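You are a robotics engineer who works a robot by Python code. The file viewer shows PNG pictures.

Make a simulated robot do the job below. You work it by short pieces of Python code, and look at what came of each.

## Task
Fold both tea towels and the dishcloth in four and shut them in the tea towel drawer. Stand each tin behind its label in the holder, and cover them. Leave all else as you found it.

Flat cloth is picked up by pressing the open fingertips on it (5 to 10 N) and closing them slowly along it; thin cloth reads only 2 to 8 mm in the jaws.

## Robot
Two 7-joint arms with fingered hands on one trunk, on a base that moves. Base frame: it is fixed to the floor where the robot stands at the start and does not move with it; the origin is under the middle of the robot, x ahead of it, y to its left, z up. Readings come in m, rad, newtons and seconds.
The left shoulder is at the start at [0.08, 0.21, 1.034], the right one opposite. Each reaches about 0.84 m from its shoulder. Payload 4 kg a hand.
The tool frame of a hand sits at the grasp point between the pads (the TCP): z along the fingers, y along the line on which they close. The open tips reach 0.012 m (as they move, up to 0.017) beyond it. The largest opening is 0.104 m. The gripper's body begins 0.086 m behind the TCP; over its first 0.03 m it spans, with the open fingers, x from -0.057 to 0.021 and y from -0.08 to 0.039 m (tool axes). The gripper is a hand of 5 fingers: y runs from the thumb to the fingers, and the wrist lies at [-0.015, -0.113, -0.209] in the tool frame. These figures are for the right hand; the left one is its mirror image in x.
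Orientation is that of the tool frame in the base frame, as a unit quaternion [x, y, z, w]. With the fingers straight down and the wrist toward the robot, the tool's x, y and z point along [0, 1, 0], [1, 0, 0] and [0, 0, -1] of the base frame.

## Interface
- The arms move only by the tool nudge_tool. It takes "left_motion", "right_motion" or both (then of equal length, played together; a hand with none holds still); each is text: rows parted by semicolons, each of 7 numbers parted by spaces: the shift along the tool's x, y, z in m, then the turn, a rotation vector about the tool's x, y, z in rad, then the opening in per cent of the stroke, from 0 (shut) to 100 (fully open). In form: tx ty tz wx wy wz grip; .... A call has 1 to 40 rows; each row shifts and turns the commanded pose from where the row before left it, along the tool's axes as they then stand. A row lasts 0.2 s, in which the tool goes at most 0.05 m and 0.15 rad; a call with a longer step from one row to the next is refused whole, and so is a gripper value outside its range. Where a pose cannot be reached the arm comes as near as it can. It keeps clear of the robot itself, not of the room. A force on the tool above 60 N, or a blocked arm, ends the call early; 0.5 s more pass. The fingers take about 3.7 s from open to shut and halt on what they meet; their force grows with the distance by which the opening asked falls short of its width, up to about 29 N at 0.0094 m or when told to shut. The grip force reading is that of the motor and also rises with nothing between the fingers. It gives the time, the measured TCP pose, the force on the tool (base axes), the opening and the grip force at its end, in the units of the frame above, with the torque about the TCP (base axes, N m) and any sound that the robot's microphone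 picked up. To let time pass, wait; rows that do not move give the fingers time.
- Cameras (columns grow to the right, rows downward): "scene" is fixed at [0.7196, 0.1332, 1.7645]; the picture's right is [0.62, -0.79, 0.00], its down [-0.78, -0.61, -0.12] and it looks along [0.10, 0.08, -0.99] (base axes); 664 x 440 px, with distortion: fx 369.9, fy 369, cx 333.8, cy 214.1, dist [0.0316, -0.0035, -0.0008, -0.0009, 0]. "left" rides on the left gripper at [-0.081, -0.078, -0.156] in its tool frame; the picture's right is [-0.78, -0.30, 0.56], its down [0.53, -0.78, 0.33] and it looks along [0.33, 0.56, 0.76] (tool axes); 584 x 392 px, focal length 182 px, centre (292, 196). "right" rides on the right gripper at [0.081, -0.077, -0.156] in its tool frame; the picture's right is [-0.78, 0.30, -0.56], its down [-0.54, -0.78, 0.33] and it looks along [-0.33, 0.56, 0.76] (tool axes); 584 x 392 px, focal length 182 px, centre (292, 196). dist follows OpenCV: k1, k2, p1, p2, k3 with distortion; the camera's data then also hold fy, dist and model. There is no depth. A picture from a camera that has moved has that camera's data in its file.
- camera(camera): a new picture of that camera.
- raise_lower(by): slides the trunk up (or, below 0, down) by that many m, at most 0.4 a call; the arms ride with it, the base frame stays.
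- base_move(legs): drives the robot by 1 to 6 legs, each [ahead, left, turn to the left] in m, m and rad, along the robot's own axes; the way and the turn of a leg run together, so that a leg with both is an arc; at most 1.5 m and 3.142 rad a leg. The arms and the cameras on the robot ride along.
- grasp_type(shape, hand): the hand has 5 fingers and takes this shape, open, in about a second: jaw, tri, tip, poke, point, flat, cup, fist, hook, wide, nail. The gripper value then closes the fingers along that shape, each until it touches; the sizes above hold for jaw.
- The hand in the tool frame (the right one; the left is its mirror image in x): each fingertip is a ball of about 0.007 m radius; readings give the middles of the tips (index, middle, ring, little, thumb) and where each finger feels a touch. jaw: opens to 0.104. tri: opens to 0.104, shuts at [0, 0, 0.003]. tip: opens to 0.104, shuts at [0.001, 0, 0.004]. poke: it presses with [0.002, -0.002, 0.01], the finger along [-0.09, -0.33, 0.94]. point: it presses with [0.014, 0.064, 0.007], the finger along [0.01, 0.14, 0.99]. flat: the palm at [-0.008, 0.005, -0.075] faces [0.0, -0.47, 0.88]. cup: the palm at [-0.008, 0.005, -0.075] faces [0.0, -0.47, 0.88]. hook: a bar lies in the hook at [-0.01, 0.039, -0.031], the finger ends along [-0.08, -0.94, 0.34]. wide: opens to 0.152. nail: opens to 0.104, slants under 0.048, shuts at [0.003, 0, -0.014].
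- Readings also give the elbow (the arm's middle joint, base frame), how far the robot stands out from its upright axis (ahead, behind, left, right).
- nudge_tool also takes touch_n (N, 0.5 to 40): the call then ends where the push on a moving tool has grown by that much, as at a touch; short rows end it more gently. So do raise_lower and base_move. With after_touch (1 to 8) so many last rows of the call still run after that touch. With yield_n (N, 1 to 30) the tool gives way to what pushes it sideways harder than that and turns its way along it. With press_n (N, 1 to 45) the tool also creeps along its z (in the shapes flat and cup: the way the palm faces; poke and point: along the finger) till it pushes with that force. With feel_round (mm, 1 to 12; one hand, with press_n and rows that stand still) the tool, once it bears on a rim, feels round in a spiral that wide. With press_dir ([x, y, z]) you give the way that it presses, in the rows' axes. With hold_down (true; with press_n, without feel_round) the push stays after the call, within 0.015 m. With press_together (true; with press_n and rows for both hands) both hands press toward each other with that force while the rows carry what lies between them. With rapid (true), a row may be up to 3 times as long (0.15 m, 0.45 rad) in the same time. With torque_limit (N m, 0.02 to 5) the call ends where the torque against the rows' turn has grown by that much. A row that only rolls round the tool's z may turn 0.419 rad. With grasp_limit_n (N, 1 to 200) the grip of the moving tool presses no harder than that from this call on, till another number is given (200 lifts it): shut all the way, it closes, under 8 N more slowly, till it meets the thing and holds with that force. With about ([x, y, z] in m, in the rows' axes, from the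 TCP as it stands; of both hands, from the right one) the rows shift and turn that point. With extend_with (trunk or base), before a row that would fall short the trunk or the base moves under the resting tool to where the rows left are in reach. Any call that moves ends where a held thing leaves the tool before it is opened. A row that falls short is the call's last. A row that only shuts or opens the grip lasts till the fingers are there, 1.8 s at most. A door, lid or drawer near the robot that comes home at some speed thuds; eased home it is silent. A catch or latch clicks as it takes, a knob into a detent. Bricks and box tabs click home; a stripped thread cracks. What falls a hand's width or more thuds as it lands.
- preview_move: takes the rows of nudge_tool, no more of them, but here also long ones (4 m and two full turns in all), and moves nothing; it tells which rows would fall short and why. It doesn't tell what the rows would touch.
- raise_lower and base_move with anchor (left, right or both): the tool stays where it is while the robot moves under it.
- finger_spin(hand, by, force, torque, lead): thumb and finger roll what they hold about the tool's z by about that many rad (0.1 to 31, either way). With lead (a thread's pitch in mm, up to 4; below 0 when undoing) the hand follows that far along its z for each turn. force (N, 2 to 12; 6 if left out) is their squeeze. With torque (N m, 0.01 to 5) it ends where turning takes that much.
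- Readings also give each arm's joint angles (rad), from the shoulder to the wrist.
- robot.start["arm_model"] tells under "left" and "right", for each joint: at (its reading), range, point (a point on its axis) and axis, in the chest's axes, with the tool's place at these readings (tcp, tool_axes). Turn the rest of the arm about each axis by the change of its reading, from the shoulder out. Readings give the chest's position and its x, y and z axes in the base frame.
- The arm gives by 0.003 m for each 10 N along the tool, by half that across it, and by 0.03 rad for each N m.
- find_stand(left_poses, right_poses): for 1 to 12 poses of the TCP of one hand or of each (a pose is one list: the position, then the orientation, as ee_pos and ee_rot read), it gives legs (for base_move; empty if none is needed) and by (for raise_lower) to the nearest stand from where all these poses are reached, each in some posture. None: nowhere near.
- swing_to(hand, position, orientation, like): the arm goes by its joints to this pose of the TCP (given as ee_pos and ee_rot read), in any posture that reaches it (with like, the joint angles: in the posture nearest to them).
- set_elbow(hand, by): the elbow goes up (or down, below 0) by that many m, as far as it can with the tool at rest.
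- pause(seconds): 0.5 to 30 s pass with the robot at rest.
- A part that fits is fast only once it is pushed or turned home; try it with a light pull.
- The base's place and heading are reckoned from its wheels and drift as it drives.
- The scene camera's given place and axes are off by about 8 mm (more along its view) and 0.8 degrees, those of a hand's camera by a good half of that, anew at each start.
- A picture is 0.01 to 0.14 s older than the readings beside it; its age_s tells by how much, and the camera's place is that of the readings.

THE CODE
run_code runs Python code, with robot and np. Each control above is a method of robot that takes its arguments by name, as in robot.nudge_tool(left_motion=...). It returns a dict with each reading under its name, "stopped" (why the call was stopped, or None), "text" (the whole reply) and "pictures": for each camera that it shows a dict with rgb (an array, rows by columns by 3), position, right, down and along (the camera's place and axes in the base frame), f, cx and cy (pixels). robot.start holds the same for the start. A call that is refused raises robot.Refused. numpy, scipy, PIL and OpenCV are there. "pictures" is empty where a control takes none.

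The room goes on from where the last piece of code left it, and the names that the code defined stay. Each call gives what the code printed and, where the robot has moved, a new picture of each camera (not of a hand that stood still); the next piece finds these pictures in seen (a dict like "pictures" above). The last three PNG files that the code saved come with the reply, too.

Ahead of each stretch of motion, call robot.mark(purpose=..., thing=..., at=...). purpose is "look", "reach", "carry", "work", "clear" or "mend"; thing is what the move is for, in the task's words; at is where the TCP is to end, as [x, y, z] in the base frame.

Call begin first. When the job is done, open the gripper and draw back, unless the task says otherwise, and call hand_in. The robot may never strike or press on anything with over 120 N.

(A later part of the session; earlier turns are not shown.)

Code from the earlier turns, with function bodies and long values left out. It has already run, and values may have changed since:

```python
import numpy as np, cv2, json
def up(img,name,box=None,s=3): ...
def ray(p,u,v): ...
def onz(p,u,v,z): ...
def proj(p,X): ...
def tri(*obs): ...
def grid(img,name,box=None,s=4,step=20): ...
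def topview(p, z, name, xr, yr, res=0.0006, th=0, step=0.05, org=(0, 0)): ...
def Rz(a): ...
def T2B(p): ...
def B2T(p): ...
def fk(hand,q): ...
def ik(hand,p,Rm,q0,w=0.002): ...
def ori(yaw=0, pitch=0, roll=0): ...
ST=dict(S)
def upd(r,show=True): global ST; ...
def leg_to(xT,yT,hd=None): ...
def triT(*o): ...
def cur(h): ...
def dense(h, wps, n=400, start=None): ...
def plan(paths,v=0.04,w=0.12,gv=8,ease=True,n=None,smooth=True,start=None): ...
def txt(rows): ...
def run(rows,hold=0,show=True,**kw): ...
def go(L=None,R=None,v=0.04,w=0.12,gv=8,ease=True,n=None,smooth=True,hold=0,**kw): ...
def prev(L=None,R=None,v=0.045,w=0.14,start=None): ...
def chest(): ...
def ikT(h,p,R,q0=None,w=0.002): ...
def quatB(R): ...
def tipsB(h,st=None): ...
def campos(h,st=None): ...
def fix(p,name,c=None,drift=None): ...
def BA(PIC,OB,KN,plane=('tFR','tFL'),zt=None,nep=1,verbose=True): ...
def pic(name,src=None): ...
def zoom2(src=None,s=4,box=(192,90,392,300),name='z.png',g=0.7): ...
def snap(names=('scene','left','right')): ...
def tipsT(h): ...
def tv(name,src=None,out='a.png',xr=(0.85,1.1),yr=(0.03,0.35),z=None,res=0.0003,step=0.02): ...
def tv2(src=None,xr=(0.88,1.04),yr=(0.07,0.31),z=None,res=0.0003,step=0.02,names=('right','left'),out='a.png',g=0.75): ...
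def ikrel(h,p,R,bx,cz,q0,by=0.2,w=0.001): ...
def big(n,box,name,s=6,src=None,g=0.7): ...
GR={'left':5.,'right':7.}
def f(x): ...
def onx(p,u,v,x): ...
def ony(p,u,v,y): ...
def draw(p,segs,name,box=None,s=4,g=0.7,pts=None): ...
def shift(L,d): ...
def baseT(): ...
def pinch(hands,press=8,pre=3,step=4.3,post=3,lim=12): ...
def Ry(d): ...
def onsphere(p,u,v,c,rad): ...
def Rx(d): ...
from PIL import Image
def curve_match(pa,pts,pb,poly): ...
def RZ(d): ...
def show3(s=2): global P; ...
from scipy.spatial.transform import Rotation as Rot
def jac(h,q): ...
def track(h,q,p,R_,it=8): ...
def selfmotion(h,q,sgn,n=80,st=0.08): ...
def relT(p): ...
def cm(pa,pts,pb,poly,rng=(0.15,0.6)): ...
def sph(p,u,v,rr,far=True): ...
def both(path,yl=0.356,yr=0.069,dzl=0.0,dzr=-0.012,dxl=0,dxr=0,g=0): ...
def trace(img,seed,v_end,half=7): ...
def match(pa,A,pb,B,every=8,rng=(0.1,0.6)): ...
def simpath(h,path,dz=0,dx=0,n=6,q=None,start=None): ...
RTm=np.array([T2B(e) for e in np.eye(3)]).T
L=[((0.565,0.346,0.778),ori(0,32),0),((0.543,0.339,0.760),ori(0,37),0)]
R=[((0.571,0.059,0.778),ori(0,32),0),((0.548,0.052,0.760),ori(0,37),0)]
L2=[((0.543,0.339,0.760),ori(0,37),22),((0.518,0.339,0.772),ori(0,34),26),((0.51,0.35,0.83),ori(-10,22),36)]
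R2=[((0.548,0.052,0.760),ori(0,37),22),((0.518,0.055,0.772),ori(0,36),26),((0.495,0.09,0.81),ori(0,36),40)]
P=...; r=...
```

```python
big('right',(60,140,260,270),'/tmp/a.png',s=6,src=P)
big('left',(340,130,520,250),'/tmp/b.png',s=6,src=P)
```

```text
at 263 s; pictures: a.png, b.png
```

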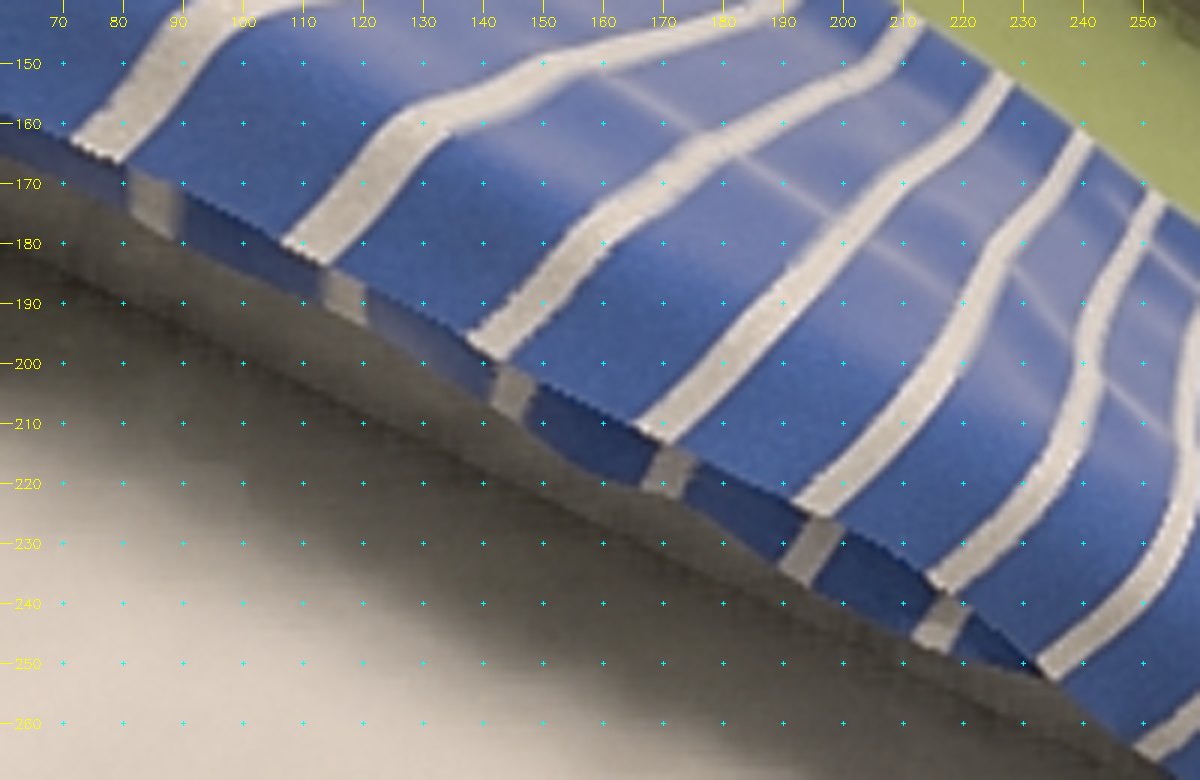

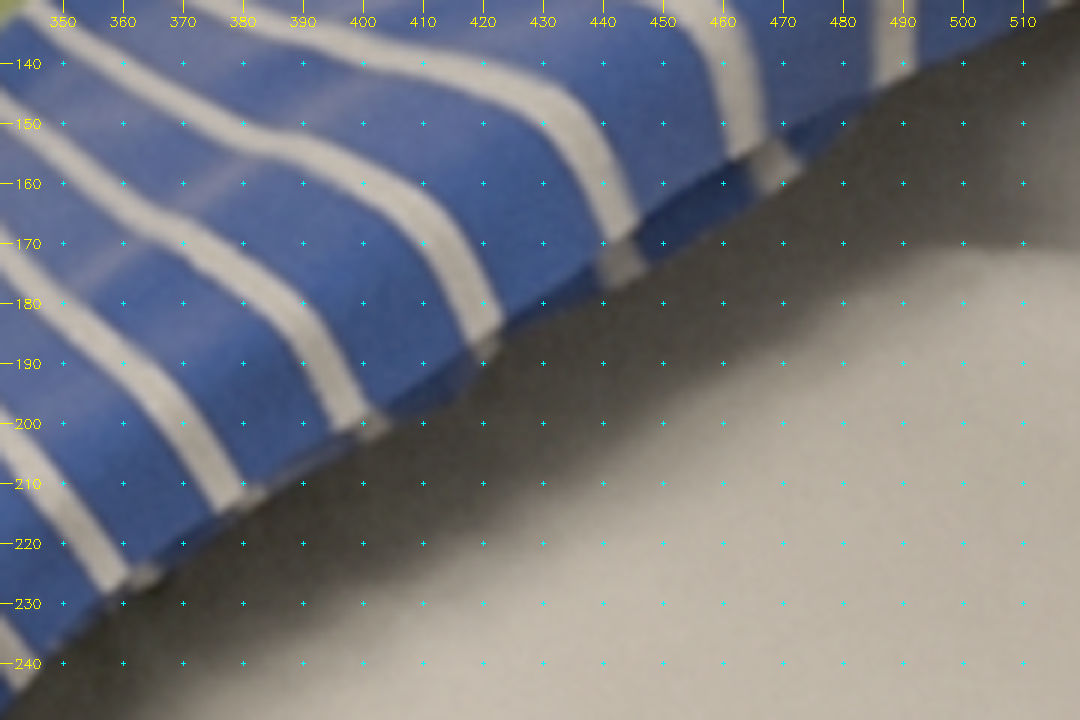

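```python
ps,pl,pr=pic('scene',P),pic('left',P),pic('right',P)
for n,a,b in [('top s3',(398,200),(141,197.5)),('top s4',(420.5,185),(168,212)),('top s5',(443,168),(194.5,224)),('low s3',(402,202),(143.5,208)),('low s4',(420.5,189),(169.5,222)),('low s5',(443.5,176.5),(191.5,236))]:
    print(n,triT((pl,*a),(pr,*b)))
print(baseT(), ST['chest position'])
# far hand left, near hand right
FL=[((0.60,0.28,0.86),ori(-50,10)),((0.69,0.2,0.80),ori(-90,2)),((0.69,0.2,0.755),ori(-90,2)),((0.70,0.2,0.94),ori(-90,2)),((0.52,0.33,0.94),ori(-40,2)),((0.37,0.36,0.80),ori(0,-5)),((0.48,0.36,0.65),ori(0,-15))]
NR=[((0.50,0.17,0.77),ori(10,45)),((0.53,0.2,0.75),ori(15,52)),((0.56,0.2,0.75),ori(15,52)),((0.54,0.2,0.94),ori(15,25)),((0.40,0.21,0.94),ori(55,20)),((0.37,0.2,0.80),ori(90,20)),((0.48,0.2,0.65),ori(90,20))]
for dz,dx in [(-0.15,0),(-0.2,0),(-0.2,-0.04)]:
    print(dz,dx); print(np.round(simpath('left',FL,dz,dx),2)); print(np.round(simpath('right',NR,dz,dx),2))
```

```text
top s3 (array([0.5473, 0.2372, 0.7143]), [0.0007, 0.0007])
top s4 (array([0.5432, 0.2041, 0.7168]), [0.0002, 0.0002])
top s5 (array([0.5421, 0.1712, 0.7194]), [0.0001, 0.0001])
low s3 (array([0.5542, 0.2317, 0.6963]), [0.0003, 0.0003])
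low s4 (array([0.5582, 0.1988, 0.6907]), [0.0001, 0.0001])
low s5 (array([0.5541, 0.1658, 0.6889]), [0.0, 0.0])
(array([0.0642, 0.1991]), np.float64(-5.2374706774864)) [0.0512, 0.206, 1.3532]
-0.15 0
[[ 1.46  1.   -2.39  2.05 -0.47 -0.86  1.51]
 [ 0.72  1.68 -2.31  1.62  0.37 -0.03  1.33]
 [ 0.05  1.4  -2.64  0.4   0.22  1.01  1.41]
 [-0.03  1.2  -2.63  0.12  0.23  1.1   1.39]
 [ 0.09  1.75 -2.65  0.63  0.22  1.09  1.55]
 [ 0.84  2.15 -2.34  2.05  0.52 -0.12  1.56]
 [ 1.06  1.28 -2.58  2.27  0.02 -1.26  1.93]
 [ 0.75  1.15 -2.45  1.49  0.45 -0.72  1.71]]
[[ 1.46  0.51 -2.53  1.8  -1.05 -0.96  1.6 ]
 [ 1.31  0.35 -2.49  1.48 -1.48 -0.86  1.93]
 [ 1.13  0.21 -2.19  1.2  -1.93 -0.77  2.29]
 [ 0.98  0.1  -1.83  1.13 -2.18 -0.62  2.41]
 [ 1.51 -0.35 -2.02  1.95 -0.36 -1.   -0.01]
 [ 1.45  0.13 -1.98  2.25  0.52 -1.27 -0.37]
 [ 1.28  0.4  -1.88  1.74  1.28 -1.14 -1.22]
 [ 0.34  0.52 -1.19  0.77  1.74 -0.98 -1.84]]
-0.2 0
[[ 1.43  1.09 -2.28  2.19 -0.29 -0.94  1.42]
 [ 0.7   1.88 -2.33  1.7   0.66  0.02  1.19]
 [ 0.04  1.57 -2.81  0.57  0.42  1.01  1.39]
 [ 0.02  1.43 -2.81  0.43  0.42  1.02  1.37]
 [ 0.05  1.87 -2.82  0.66  0.41  1.16  1.54]
 [ 0.78  2.42 -2.4   2.07  0.95  0.06  1.31]
 [ 1.08  1.39 -2.45  2.42  0.17 -1.31  1.87]
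 [ 0.81  1.24 -2.38  1.66  0.52 -0.81  1.63]]
[[ 1.47  0.51 -2.48  1.97 -0.93 -1.    1.4 ]
 [ 1.36  0.38 -2.5   1.67 -1.34 -0.86  1.72]
 [ 1.23  0.27 -2.3   1.42 -1.72 -0.72  2.06]
 [ 1.17  0.18 -2.08  1.35 -1.86 -0.58  2.11]
 [ 1.59 -0.54 -2.07  2.02 -0.41 -1.14 -0.17]
 [ 1.63 -0.29 -2.01  2.32  0.36 -1.65 -0.59]
 [ 1.53  0.03 -1.8   1.87  1.   -1.58 -1.23]
 [ 2.29 -0.49 -1.97  1.01  0.49 -1.56 -1.95]]
-0.2 -0.04
[[ 1.31  1.11 -2.15  2.09 -0.17 -0.89  1.4 ]
 [ 0.57  1.91 -2.45  1.53  0.75  0.16  1.21]
 [-0.05  1.32 -2.88 -0.    0.44  1.29  1.52]
 [-0.09  1.12 -2.88 -0.29  0.44  1.38  1.54]
 [-0.1   1.34 -2.89 -0.44  0.43  1.67  1.76]
 [-0.27  0.5  -2.66 -2.19  0.3   2.13  2.55]
 [-0.51 -0.48 -2.82 -2.59 -0.03  1.6   3.48]
 [-0.5  -0.08 -2.67 -1.8  -0.01  1.35  3.27]]
[[ 1.41  0.41 -2.28  1.88 -0.84 -0.88  1.27]
 [ 1.33  0.29 -2.3   1.59 -1.34 -0.69  1.67]
 [ 1.13  0.14 -1.97  1.33 -1.95 -0.52  2.15]
 [ 1.42 -0.11 -1.89  1.25 -2.72 -0.31  2.64]
 [ 1.56 -1.25 -1.52  1.89 -3.57  0.83  2.17]
 [ 1.59 -1.09 -1.55  2.19 -3.28  1.76  1.75]
 [ 1.8  -0.77 -1.42  1.73 -2.97  2.03  1.26]
 [ 2.42 -0.74 -1.69  0.81 -3.06  1.55  1.02]]
at 263 s; pictures: none, as the robot has not moved
```

```python
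def leg(xT,yT,hT):
    (bx,by),h=baseT(); h=np.radians(h); dth=np.radians(hT)-h
    d=np.array([xT-bx,yT-by]); c,s=np.cos(h+dth/2),np.sin(h+dth/2)
    v=np.array([c*d[0]+s*d[1],-s*d[0]+c*d[1]])
    if abs(dth)>1e-3: v=v*(dth/2)/np.sin(dth/2)
    return [float(v[0]),float(v[1]),float(dth)]
def simbase(h,path,bx,by,hT,cz,q,start,n=6):
    Rb=RZ(hT); c=np.array([bx,by,cz]); out=[]; p0,R0=start
    rel=lambda p,R_:(Rb.T@(np.array(p)-c),Rb.T@R_)
    q=track(h,np.array(q,float),*rel(p0,R0),30); out.append(q.copy())
    for p1,R1,*_ in path:
        rv=Rot.from_matrix(R1@R0.T).as_rotvec()
        for t in np.linspace(0,1,n): q=track(h,q,*rel(np.array(p0)*(1-t)+np.array(p1)*t,Rot.from_rotvec(rv*t).as_matrix()@R0),3)
        out.append(q.copy()); p0,R0=np.array(p1),R1
    return np.round(np.array(out),2)
FL=[((0.68,0.2,0.755),ori(-90,2)),((0.71,0.2,0.76),ori(-90,2)),((0.70,0.2,0.94),ori(-90,2))]
NR=[((0.53,0.2,0.75),ori(15,50)),((0.56,0.2,0.75),ori(15,50)),((0.55,0.2,0.94),ori(25,25))]
for b in [(0.10,0.2,-18,1.17),(0.12,0.23,-18,1.17),(0.13,0.2,-5,1.17),(0.11,0.25,-18,1.2)]:
    print(b); print(simbase('left',FL,*b,[0.3,0.9,-1.5,1.2,1.2,-0.8,-0.3],((0.68,0.2,0.80),ori(-90,2)))); print(simbase('right',NR,*b,[1.2,0.5,-2.1,1.6,-1.0,-0.8,1.6],((0.50,0.17,0.77),ori(15,45))))
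```

```text
(0.1, 0.2, -18, 1.17)
[[ 0.78  1.05 -1.39  1.12  1.63 -1.13 -1.11]
 [ 0.75  0.98 -1.4   1.01  1.63 -1.08 -1.21]
 [ 0.65  1.03 -1.34  0.85  1.69 -1.11 -1.29]
 [ 0.75  1.31 -1.26  1.16  1.75 -1.32 -0.94]]
[[ 1.07  0.37 -2.38  1.58 -1.4  -0.7   1.81]
 [ 0.91  0.18 -2.1   1.33 -1.8  -0.62  2.08]
 [ 0.83 -0.06 -1.64  1.25 -2.39 -0.36  2.38]
 [ 1.37 -1.09 -1.55  1.9  -3.37  1.03  2.09]]
(0.12, 0.23, -18, 1.17)
[[ 0.76  1.03 -1.42  1.19  1.58 -1.08 -1.01]
 [ 0.73  0.96 -1.43  1.1   1.57 -1.03 -1.11]
 [ 0.64  1.01 -1.37  0.95  1.64 -1.06 -1.19]
 [ 0.73  1.3  -1.27  1.24  1.71 -1.28 -0.84]]
[[ 1.16  0.5  -2.52  1.65 -1.41 -0.75  1.89]
 [ 1.02  0.33 -2.34  1.41 -1.69 -0.73  2.1 ]
 [ 0.95  0.26 -2.13  1.35 -1.79 -0.6   2.13]
 [ 0.38  0.73 -1.41  2.01  0.18 -1.11  0.65]]
(0.13, 0.2, -5, 1.17)
[[ 0.45  1.07 -1.35  1.02  1.63 -1.12 -1.11]
 [ 0.41  1.   -1.36  0.92  1.64 -1.06 -1.21]
 [ 0.31  1.05 -1.3   0.74  1.7  -1.1  -1.31]
 [ 0.43  1.32 -1.24  1.07  1.74 -1.31 -0.94]]
[[ 1.3   0.53 -2.72  1.71 -1.39 -1.03  1.89]
 [ 1.22  0.38 -2.57  1.48 -1.57 -0.98  2.02]
 [ 1.2   0.34 -2.43  1.44 -1.61 -0.86  2.03]
 [ 0.53  0.29 -1.34  2.16 -0.12 -1.18  0.43]]
(0.11, 0.25, -18, 1.2)
[[ 0.66  1.   -1.4   1.06  1.59 -1.03 -1.07]
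 [ 0.61  0.93 -1.4   0.94  1.6  -0.98 -1.18]
 [ 0.52  0.99 -1.33  0.77  1.67 -1.01 -1.28]
 [ 0.65  1.26 -1.29  1.16  1.68 -1.23 -0.88]]
[[ 1.14  0.51 -2.49  1.53 -1.53 -0.72  2.07]
 [ 0.95  0.35 -2.27  1.29 -1.79 -0.74  2.27]
 [ 0.82  0.31 -2.03  1.22 -1.88 -0.64  2.33]
 [ 0.51  0.9  -1.65  1.96  0.17 -0.93  0.86]]
at 263 s; pictures: none, as the robot has not moved
```

```python
robot.mark(purpose='reach',thing='blue tea towel: middle of the fold',at=list(map(float,T2B(np.array([0.68,0.199,0.756])))))
r=upd(robot.base_move(legs=[leg(0.115,0.23,-16)])); print(baseT())
Lp=[((0.63,0.25,0.84),ori(-55,12),48),((0.68,0.199,0.815),ori(-90,2),55)]
r=prev(L=Lp)
print(np.round(simpath('left',Lp),2))
qb,e,js=ikT('left',np.array([0.68,0.199,0.815]),ori(-90,2),q0=np.array([0.6,0.9,-1.4,0.7,1.6,-0.9,-1.2])); print(qb,e)
qa=np.array(ST['left_joint angles'])
for t in np.linspace(0,1,7):
    p,R_,js=fk('left',qa+(qb-qa)*t); print('   ',round(t,2),np.round(relT(p),3))
```

```text
t 264.4 stopped None
  left T [0.5819 0.2964 0.8292] F [ 0.   2.6 -0.2] gap 0.0363 gf 0.0 elb [0.31 0.61 1.14] q [ 1.52  0.71 -2.52  1.52 -0.97 -0.64  1.88]
  right T [0.5181 0.0435 0.8094] F [1.4 0.3 0.9] gap 0.0408 gf 0.0 elb [ 0.12 -0.11  1.08] q [ 1.32  0.34 -2.48  1.19 -1.44 -0.9   2.16]
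(array([0.1162, 0.2322]), np.float64(-16.06637300545896))
every row is in reach
left fingertips at the last pose, as now bent (base frame): [[0.656, 0.231, 0.812], [0.673, 0.233, 0.812], [0.69, 0.235, 0.816], [0.705, 0.234, 0.828], [0.657, 0.284, 0.811]]
[[ 1.52  0.71 -2.52  1.52 -0.97 -0.63  1.88]
 [ 0.97  1.04 -2.27  1.33 -0.63 -0.05  1.74]
 [ 0.43  1.03 -1.99  0.61 -0.66  0.71  1.49]]
[ 0.4494  0.8213 -1.322   0.614   1.7027 -0.8956 -1.5049] 2.1107381448910683e-05
    0.0 [0.581 0.296 0.83 ]
    0.17 [0.625 0.37  0.79 ]
    0.33 [0.648 0.416 0.77 ]
    0.5 [0.657 0.42  0.761]
    0.67 [0.66  0.38  0.762]
    0.83 [0.666 0.301 0.777]
    1.0 [0.68  0.199 0.815]
at 264 s; pictures: scene, right, left
```

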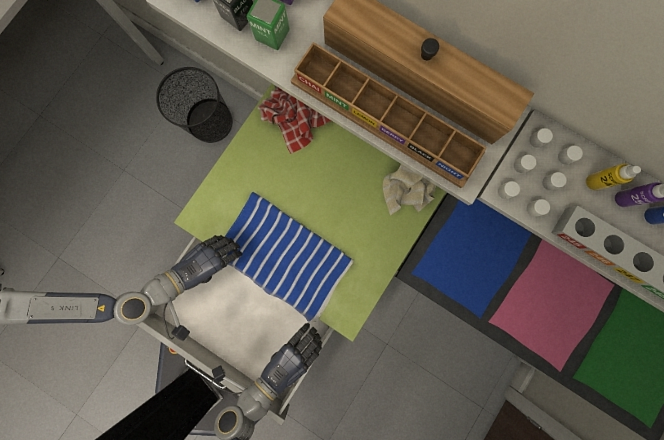

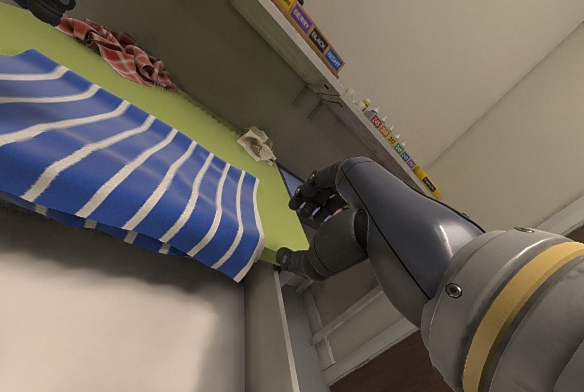

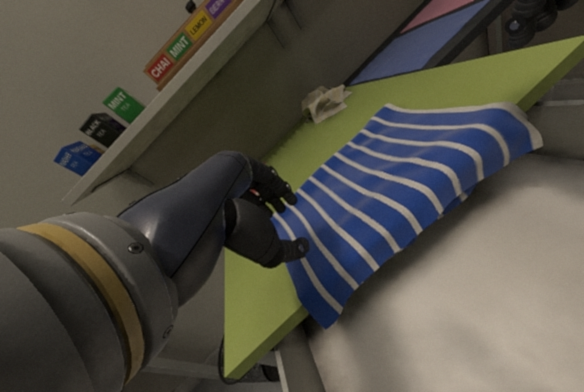

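```python
r=upd(robot.raise_lower(by=-0.18,anchor='both')); print(ST['chest position'])
print(np.round(simpath('left',Lp),2))
qa=np.array(ST['left_joint angles'])
for zt in (0.83,0.86):
  qb,e,js=ikT('left',np.array([0.68,0.199,zt]),ori(-90,2),q0=np.array([0.76,1.03,-1.42,1.19,1.58,-1.08,-1.01])); print(qb,e)
  for t in np.linspace(0,1,7):
    p,R_,js=fk('left',qa+(qb-qa)*t); print('   ',round(t,2),np.round(relT(p),3))
```

```text
t 267.5 stopped None
  left T [0.5819 0.2962 0.8306] F [-0.1  0.9 -0.4] gap 0.0363 gf 0.0 elb [0.35 0.66 1.04] q [ 1.43  1.07 -2.33  2.14 -0.36 -0.91  1.47]
  right T [0.5177 0.0427 0.8106] F [0.7 0.4 0.6] gap 0.0409 gf 0.0 elb [ 0.1  -0.15  0.92] q [ 1.45  0.53 -2.5   1.91 -0.97 -1.    1.5 ]
[0.0994, 0.2415, 1.1742]
[[ 1.43  1.07 -2.33  2.14 -0.36 -0.9   1.47]
 [ 0.96  1.63 -2.25  1.81  0.24 -0.16  1.34]
 [ 0.4   1.73 -2.57  1.18  0.2   0.61  1.39]]
[ 0.7007  1.0862 -1.3935  1.2043  1.6005 -1.111  -0.9606] 2.0314768046234553e-06
    0.0 [0.58  0.295 0.832]
    0.17 [0.614 0.328 0.793]
    0.33 [0.639 0.345 0.772]
    0.5 [0.655 0.34  0.765]
    0.67 [0.665 0.311 0.77 ]
    0.83 [0.673 0.262 0.791]
    1.0 [0.68  0.199 0.83 ]
[ 0.7071  1.1375 -1.3714  1.2466  1.618  -1.1502 -0.9078] 3.4750269885698455e-06
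    0.0 [0.58  0.295 0.832]
    0.17 [0.615 0.33  0.796]
    0.33 [0.641 0.348 0.779]
    0.5 [0.658 0.343 0.776]
    0.67 [0.668 0.314 0.787]
    0.83 [0.675 0.264 0.813]
    1.0 [0.68  0.199 0.86 ]
at 268 s; pictures: scene
```

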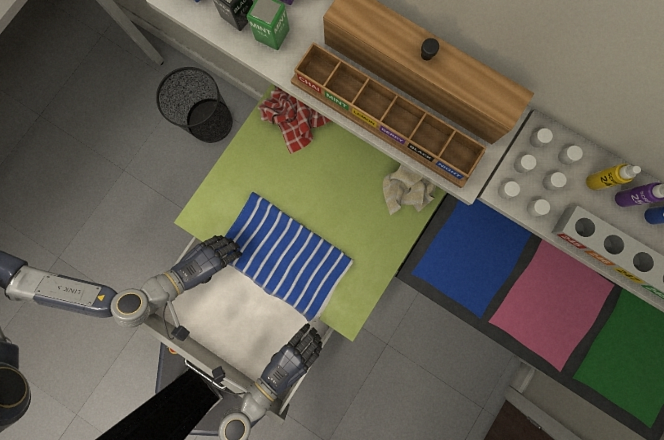

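```python
for pth in ([((0.63,0.27,0.86),ori(-30,-8)),((0.67,0.22,0.85),ori(-65,-10)),((0.68,0.199,0.815),ori(-90,2)),((0.68,0.199,0.755),ori(-90,2))],
            [((0.64,0.27,0.86),ori(-20,0)),((0.68,0.22,0.85),ori(-55,-5)),((0.68,0.199,0.815),ori(-90,2)),((0.68,0.199,0.755),ori(-90,2))]):
    print(np.round(simpath('left',pth),2))
    o=selfmotion('left',np.array(ST['left_joint angles']),-1,n=14)
    print(np.round(o[-1][0],2),np.round(o[-1][1],2))
    print(np.round(simpath('left',pth,q=o[-1][0]),2))
```

```text
[[ 1.43  1.07 -2.33  2.14 -0.36 -0.9   1.47]
 [ 0.87  1.61 -1.96  1.82  1.08 -0.83  0.95]
 [ 0.69  1.54 -1.9   1.43  1.66 -0.78 -0.15]
 [ 0.7   1.26 -1.71  1.18  1.92 -0.89 -1.03]
 [ 0.66  1.14 -1.73  1.05  1.92 -0.84 -1.16]]
[ 2.    0.62 -2.38  2.14 -0.15 -0.75  0.67] [-0.01  0.37 -0.23]
[[ 1.99  0.62 -2.37  2.14 -0.14 -0.74  0.67]
 [ 0.91  0.78 -1.27  1.82  0.63 -1.49  0.35]
 [ 0.68  0.97 -1.21  1.43  1.05 -1.33 -0.29]
 [ 0.64  0.92 -1.14  1.18  1.37 -1.24 -1.  ]
 [ 0.61  0.84 -1.16  1.05  1.36 -1.15 -1.13]]
[[ 1.43  1.07 -2.33  2.14 -0.36 -0.9   1.47]
 [ 0.95  1.4  -1.87  1.9   0.7  -1.02  1.17]
 [ 0.75  1.51 -1.89  1.5   1.46 -0.69  0.13]
 [ 0.7   1.25 -1.69  1.18  1.9  -0.91 -1.03]
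 [ 0.66  1.13 -1.7   1.05  1.89 -0.86 -1.15]]
[ 2.    0.62 -2.38  2.14 -0.15 -0.75  0.67] [-0.01  0.37 -0.23]
[[ 1.99  0.62 -2.37  2.14 -0.14 -0.74  0.67]
 [ 0.94  0.61 -1.25  1.9   0.35 -1.44  0.45]
 [ 0.72  0.89 -1.17  1.5   0.91 -1.28 -0.15]
 [ 0.64  0.91 -1.13  1.18  1.36 -1.25 -1.  ]
 [ 0.61  0.83 -1.15  1.05  1.36 -1.15 -1.14]]
at 268 s; pictures: none, as the robot has not moved
```

```python
Lp=[((0.64,0.27,0.85),ori(-20,0),45),((0.68,0.22,0.84),ori(-55,-5),52),((0.68,0.199,0.805),ori(-90,2),55),((0.68,0.199,0.762),ori(-90,2),55)]
Rp=[((0.495,0.09,0.805),ori(0,38),50),((0.485,0.14,0.795),ori(5,40),60),((0.485,0.18,0.78),ori(8,43),68),((0.487,0.19,0.77),ori(10,45),70)]
r=prev(L=Lp,R=Rp)
if 'fall short' not in r['text']:
    r=go(L=Lp,R=Rp,v=0.03)
    robot.mark(purpose='work',thing='blue tea towel: pinch the middle at the fold',at=list(map(float,T2B(np.array([0.68,0.199,0.755])))))
    r=pinch(['left'],press=8,lim=12)
    print(GR)
    P=snap()
    tv('scene',P,'/tmp/a.png',xr=(0.45,0.85),yr=(-0.02,0.45),z=0.745,res=0.0005)
    for k in ['left','right']:
        im=Image.fromarray(P[k]['rgb']); im=im.resize((im.width*2,im.height*2),Image.BICUBIC); im.save(f'/tmp/{k}.png')
```

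```text
every row is in reach
left fingertips at the last pose, as now bent (base frame): [[0.656, 0.232, 0.757], [0.673, 0.233, 0.757], [0.69, 0.235, 0.761], [0.705, 0.234, 0.773], [0.657, 0.284, 0.757]]
right fingertips at the last pose, as now bent (base frame): [[0.489, 0.244, 0.786], [0.493, 0.228, 0.786], [0.495, 0.211, 0.788], [0.492, 0.195, 0.798], [0.451, 0.227, 0.746]]
t 271.3 stopped None
  left T [0.6794 0.199  0.7602] F [-0.7  0.8  0.9] gap 0.0556 gf 0.0 elb [0.5  0.53 1.05] q [ 0.67  1.14 -1.7   1.08  1.88 -0.86 -1.13]
  right T [0.4868 0.1908 0.7689] F [ 1.4 -0.6  1.8] gap 0.0725 gf 0.1 elb [ 0.18 -0.14  0.92] q [ 0.92  0.49 -2.52  1.63 -1.3  -1.07  1.88]
  >> ["left joints allow a turn about the tool's z of: [1.047, -0.349]", "right joints allow a turn about the tool's z of: [4.538, -2.094]"]
t 276.6 stopped None
  left T [0.6797 0.1971 0.7518] F [ 0. -2.  9.] gap 0.0108 gf 12.2 elb [0.5  0.53 1.04] q [ 0.66  1.11 -1.69  1.05  1.87 -0.86 -1.15]
  right T [0.4865 0.1904 0.7692] F [0.4 0.2 1.3] gap 0.0725 gf 0.0 elb [ 0.18 -0.14  0.92] q [ 0.92  0.49 -2.51  1.63 -1.3  -1.07  1.88]
  >> ["left joints allow a turn about the tool's z of: [1.047, -0.349]"]
    left [-0.0059, 0.0113, 0.003] [0.011, 0.0121, 0.0031] [-0.0012, -0.0055, -0.0003] None
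{'left': 0.0, 'right': 70.0}
at 277 s; pictures: scene, right, left, a.png, left.png, right.png
```

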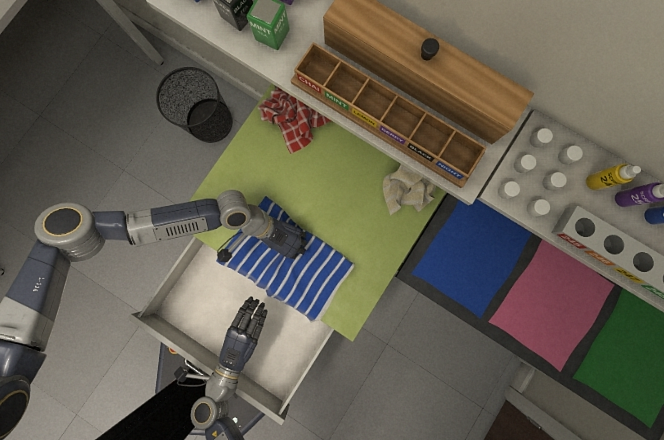

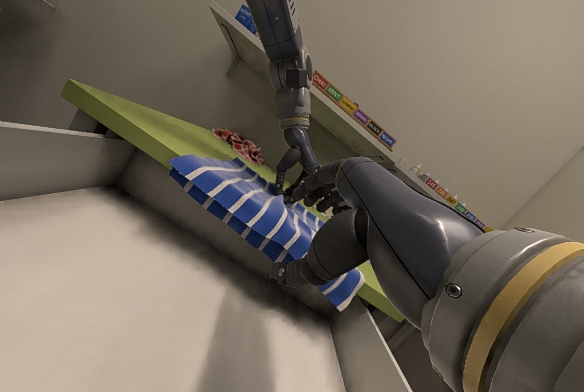

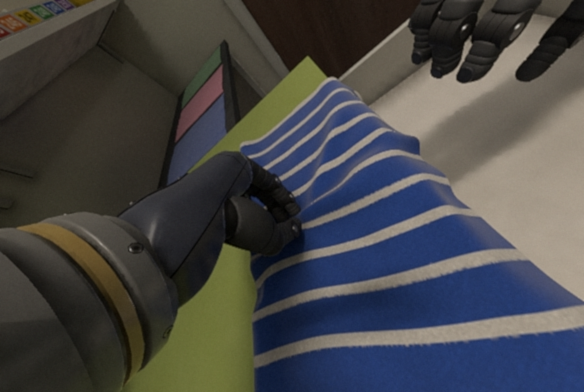

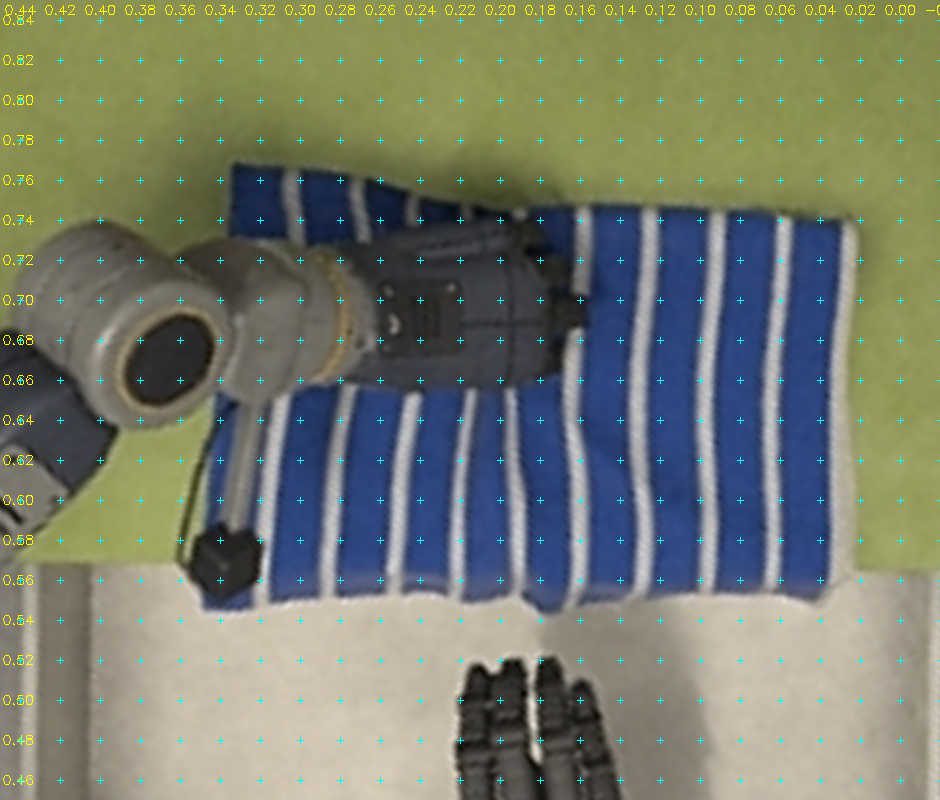

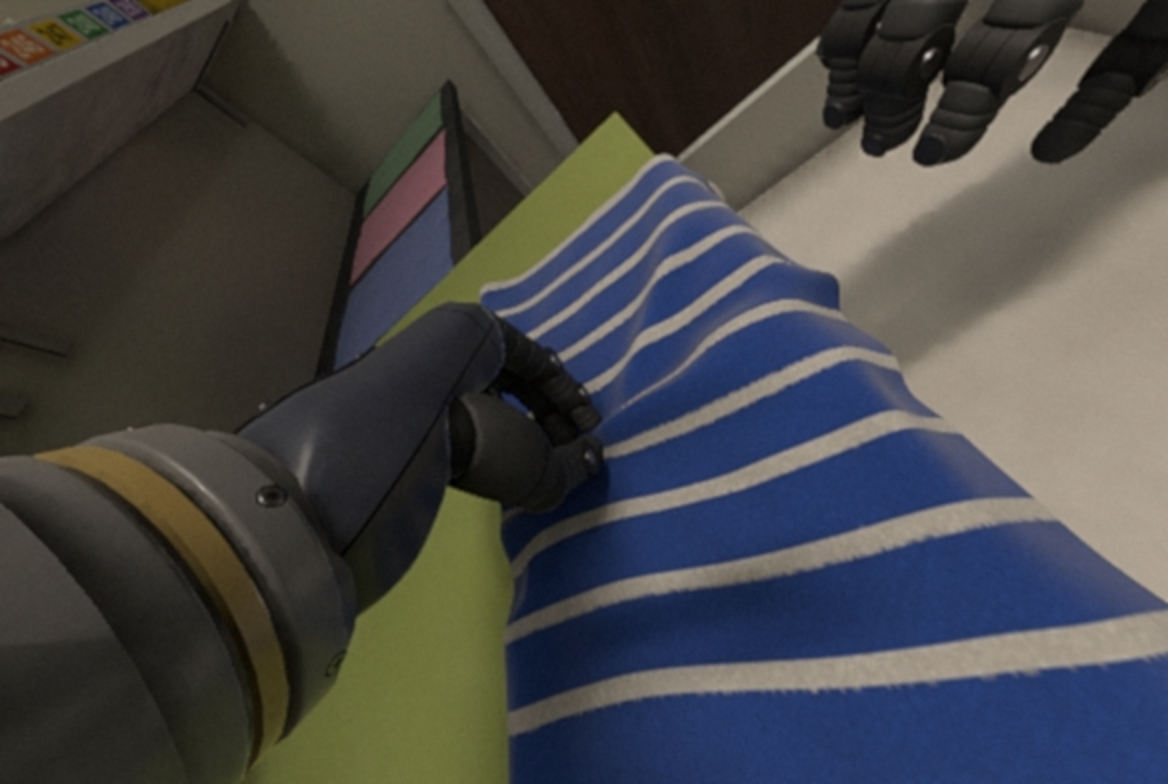

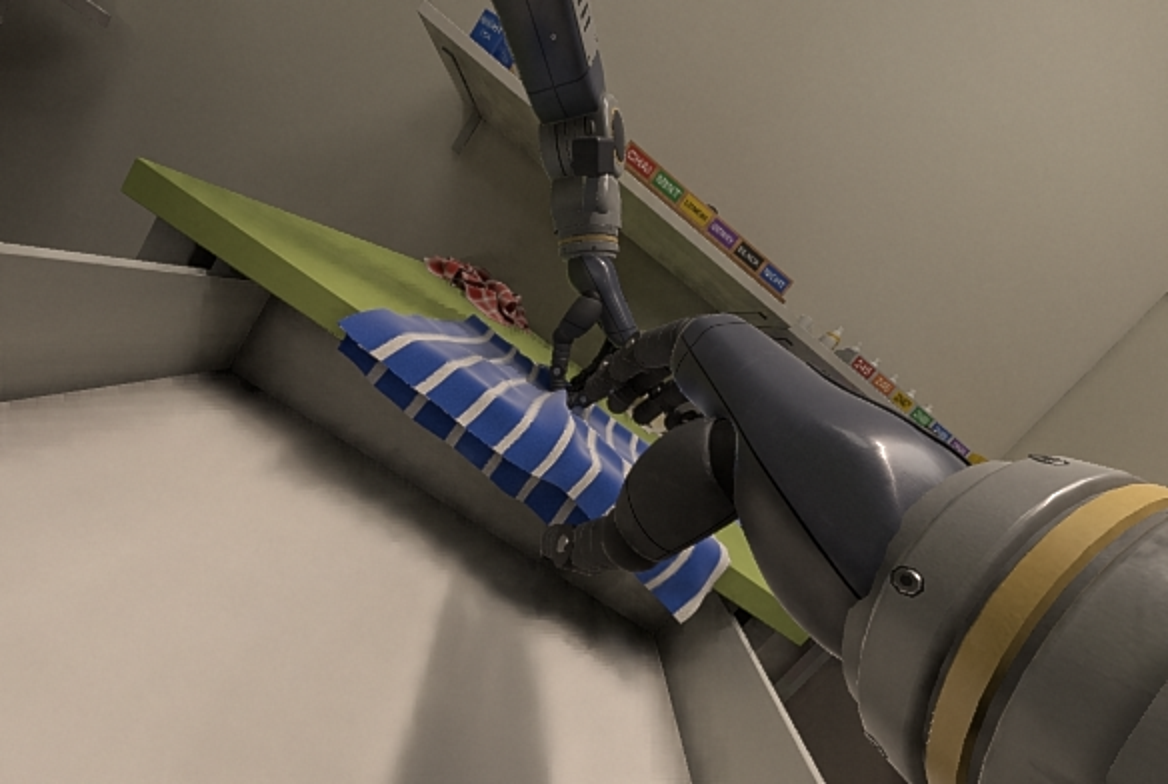

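```python
Pprev=P
r=go(L=[((0.684,0.197,0.768),ori(-90,2),0),((0.712,0.197,0.772),ori(-90,2),0)],v=0.012)
P=snap()
tv('scene',P,'/tmp/a.png',xr=(0.45,0.85),yr=(-0.02,0.45),z=0.745,res=0.0005)
big('left',(220,120,460,300),'/tmp/b.png',s=5,src=P)
big('right',(160,140,380,320),'/tmp/c.png',s=5,src=P)
```

```text
t 278.2 stopped None
  left T [0.7113 0.1978 0.7686] F [-0.6  0.5 -0.5] gap 0.0069 gf 11.8 elb [0.51 0.51 1.05] q [ 0.59  1.15 -1.61  0.93  1.9  -0.94 -1.2 ]
  right T [0.4869 0.1906 0.769 ] F [-0.5 -0.6  1.4] gap 0.0725 gf 0.0 elb [ 0.18 -0.14  0.92] q [ 0.92  0.49 -2.52  1.63 -1.3  -1.07  1.88]
  >> ["left joints allow a turn about the tool's z of: [0.698, -0.524]"]
at 279 s; pictures: scene, left, a.png, b.png, c.png
```

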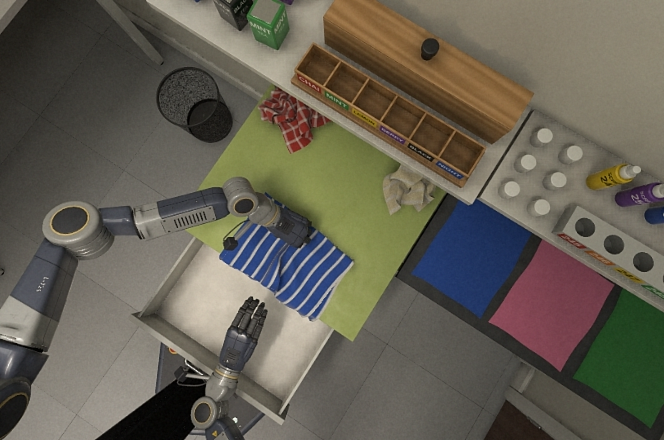

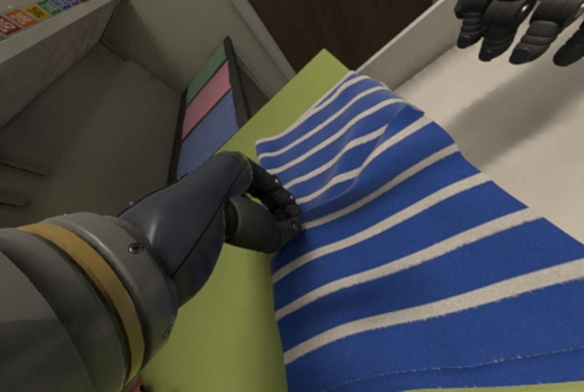

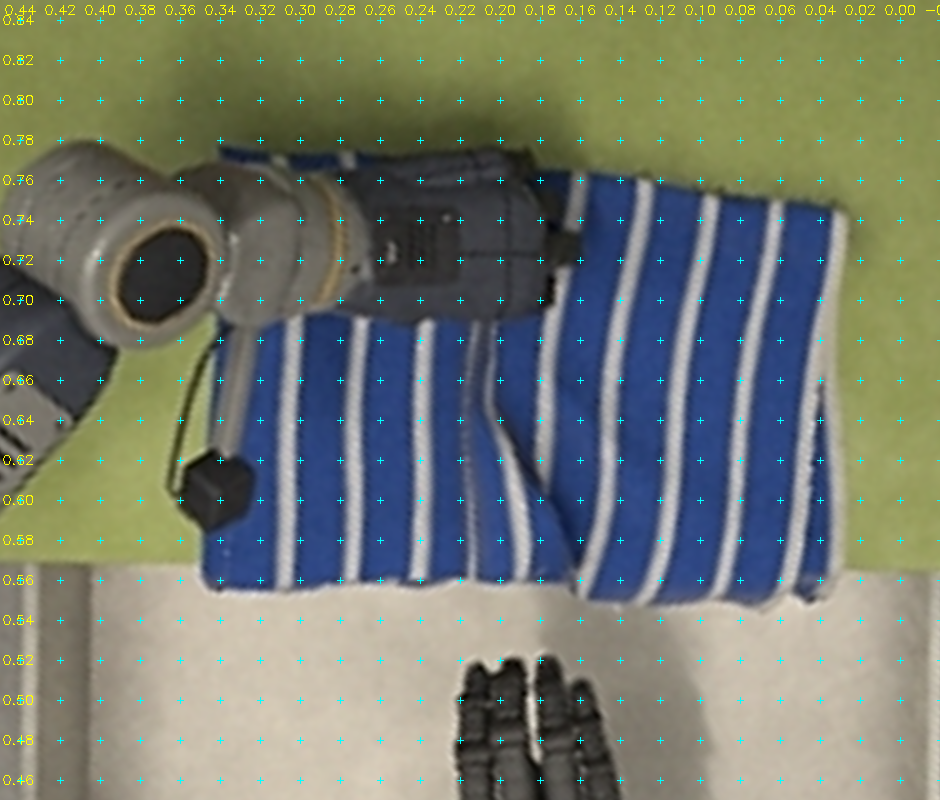

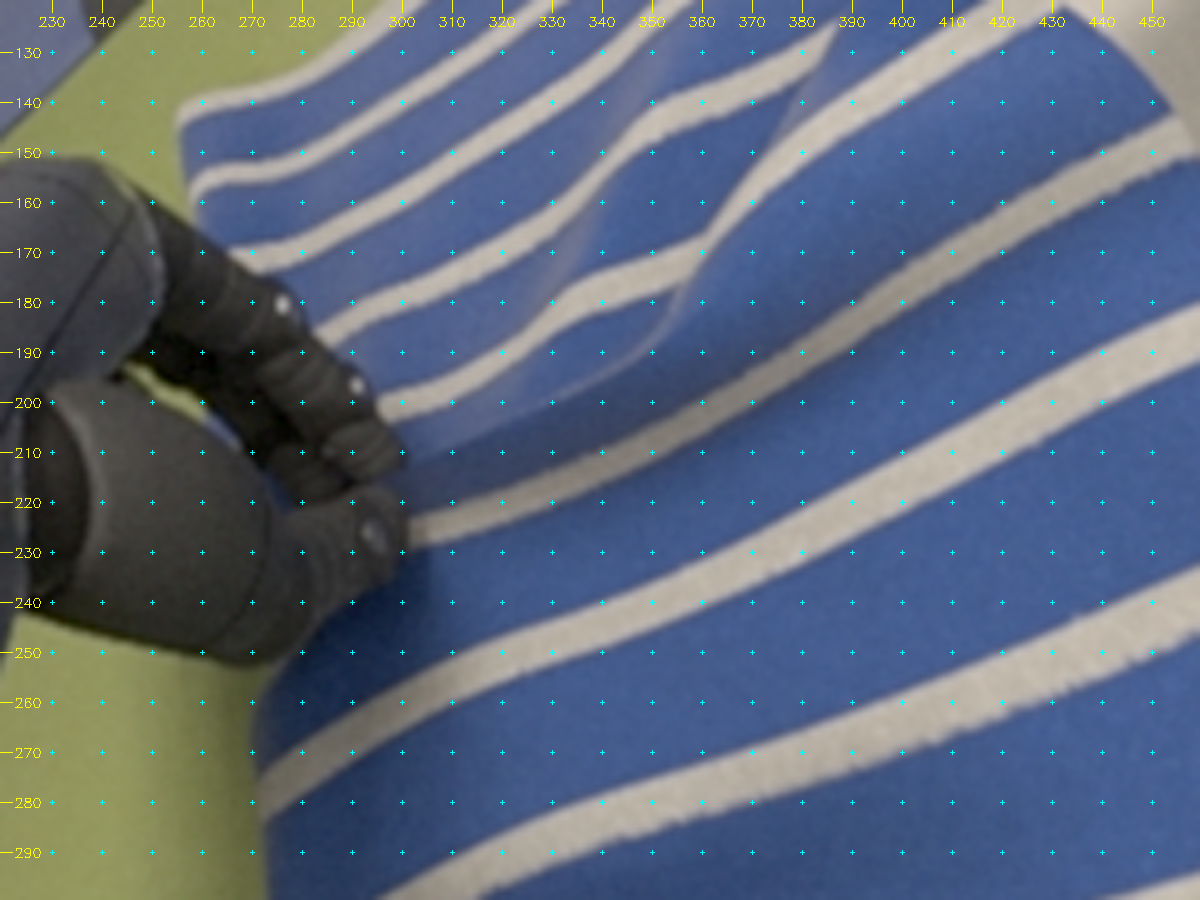

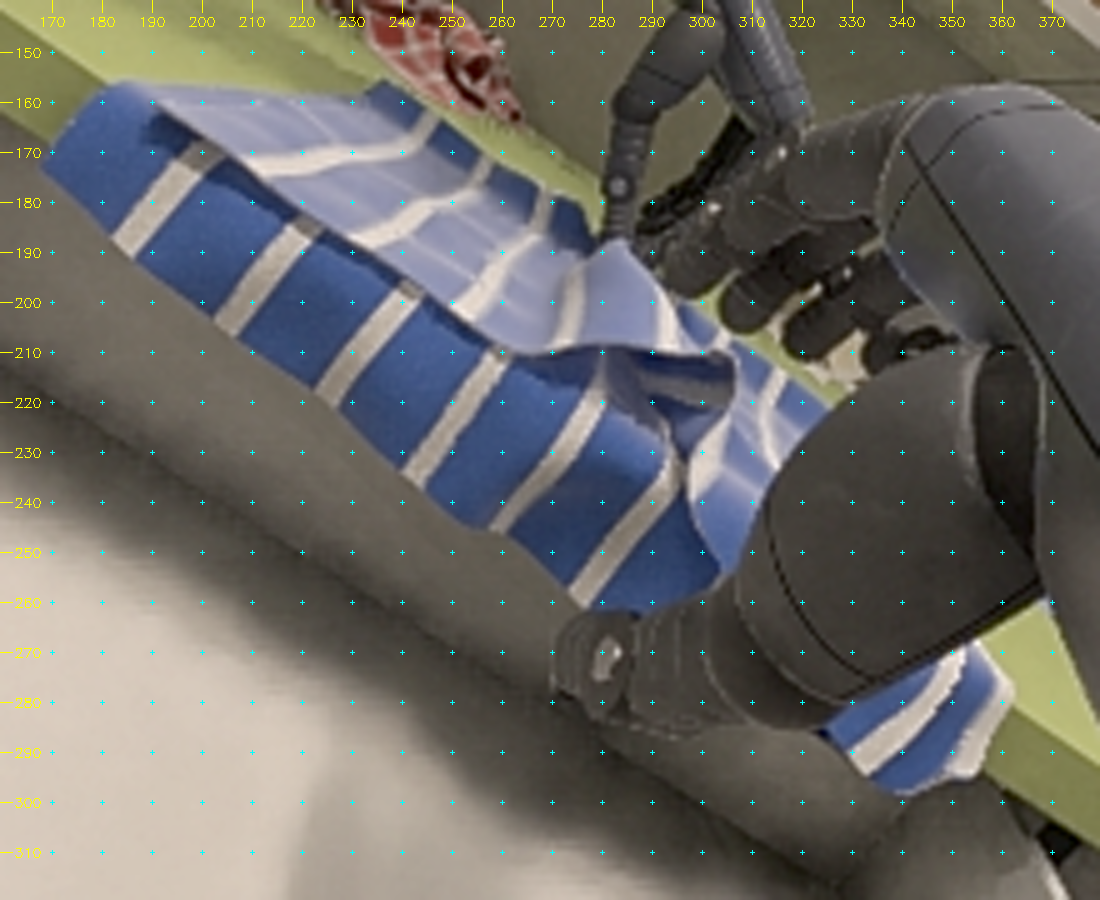

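```python
robot.mark(purpose='mend',thing='blue tea towel: line up the hems',at=list(map(float,T2B(np.array([0.666,0.2,0.76])))))
r=go(L=[((0.69,0.199,0.768),ori(-90,2),0),((0.666,0.2,0.762),ori(-90,2),0)],v=0.012)
P=snap()
tv('scene',P,'/tmp/a.png',xr=(0.45,0.85),yr=(-0.02,0.45),z=0.745,res=0.0005)
big('left',(220,60,560,392),'/tmp/b.png',s=3,src=P)
big('right',(160,140,380,320),'/tmp/c.png',s=5,src=P)
```

```text
t 280.3 stopped None
  left T [0.6659 0.2008 0.7616] F [ 1.2 -1.3  0.5] gap 0.0046 gf 12.3 elb [0.49 0.54 1.05] q [ 0.71  1.13 -1.71  1.15  1.83 -0.85 -1.08]
  right T [0.4869 0.1906 0.769 ] F [-0.  -0.5  1.8] gap 0.0725 gf 0.1 elb [ 0.18 -0.14  0.92] q [ 0.92  0.49 -2.52  1.63 -1.3  -1.07  1.88]
  >> ["left joints allow a turn about the tool's z of: [1.396, -0.349]"]
at 282 s; pictures: scene, left, a.png, b.png, c.png
```

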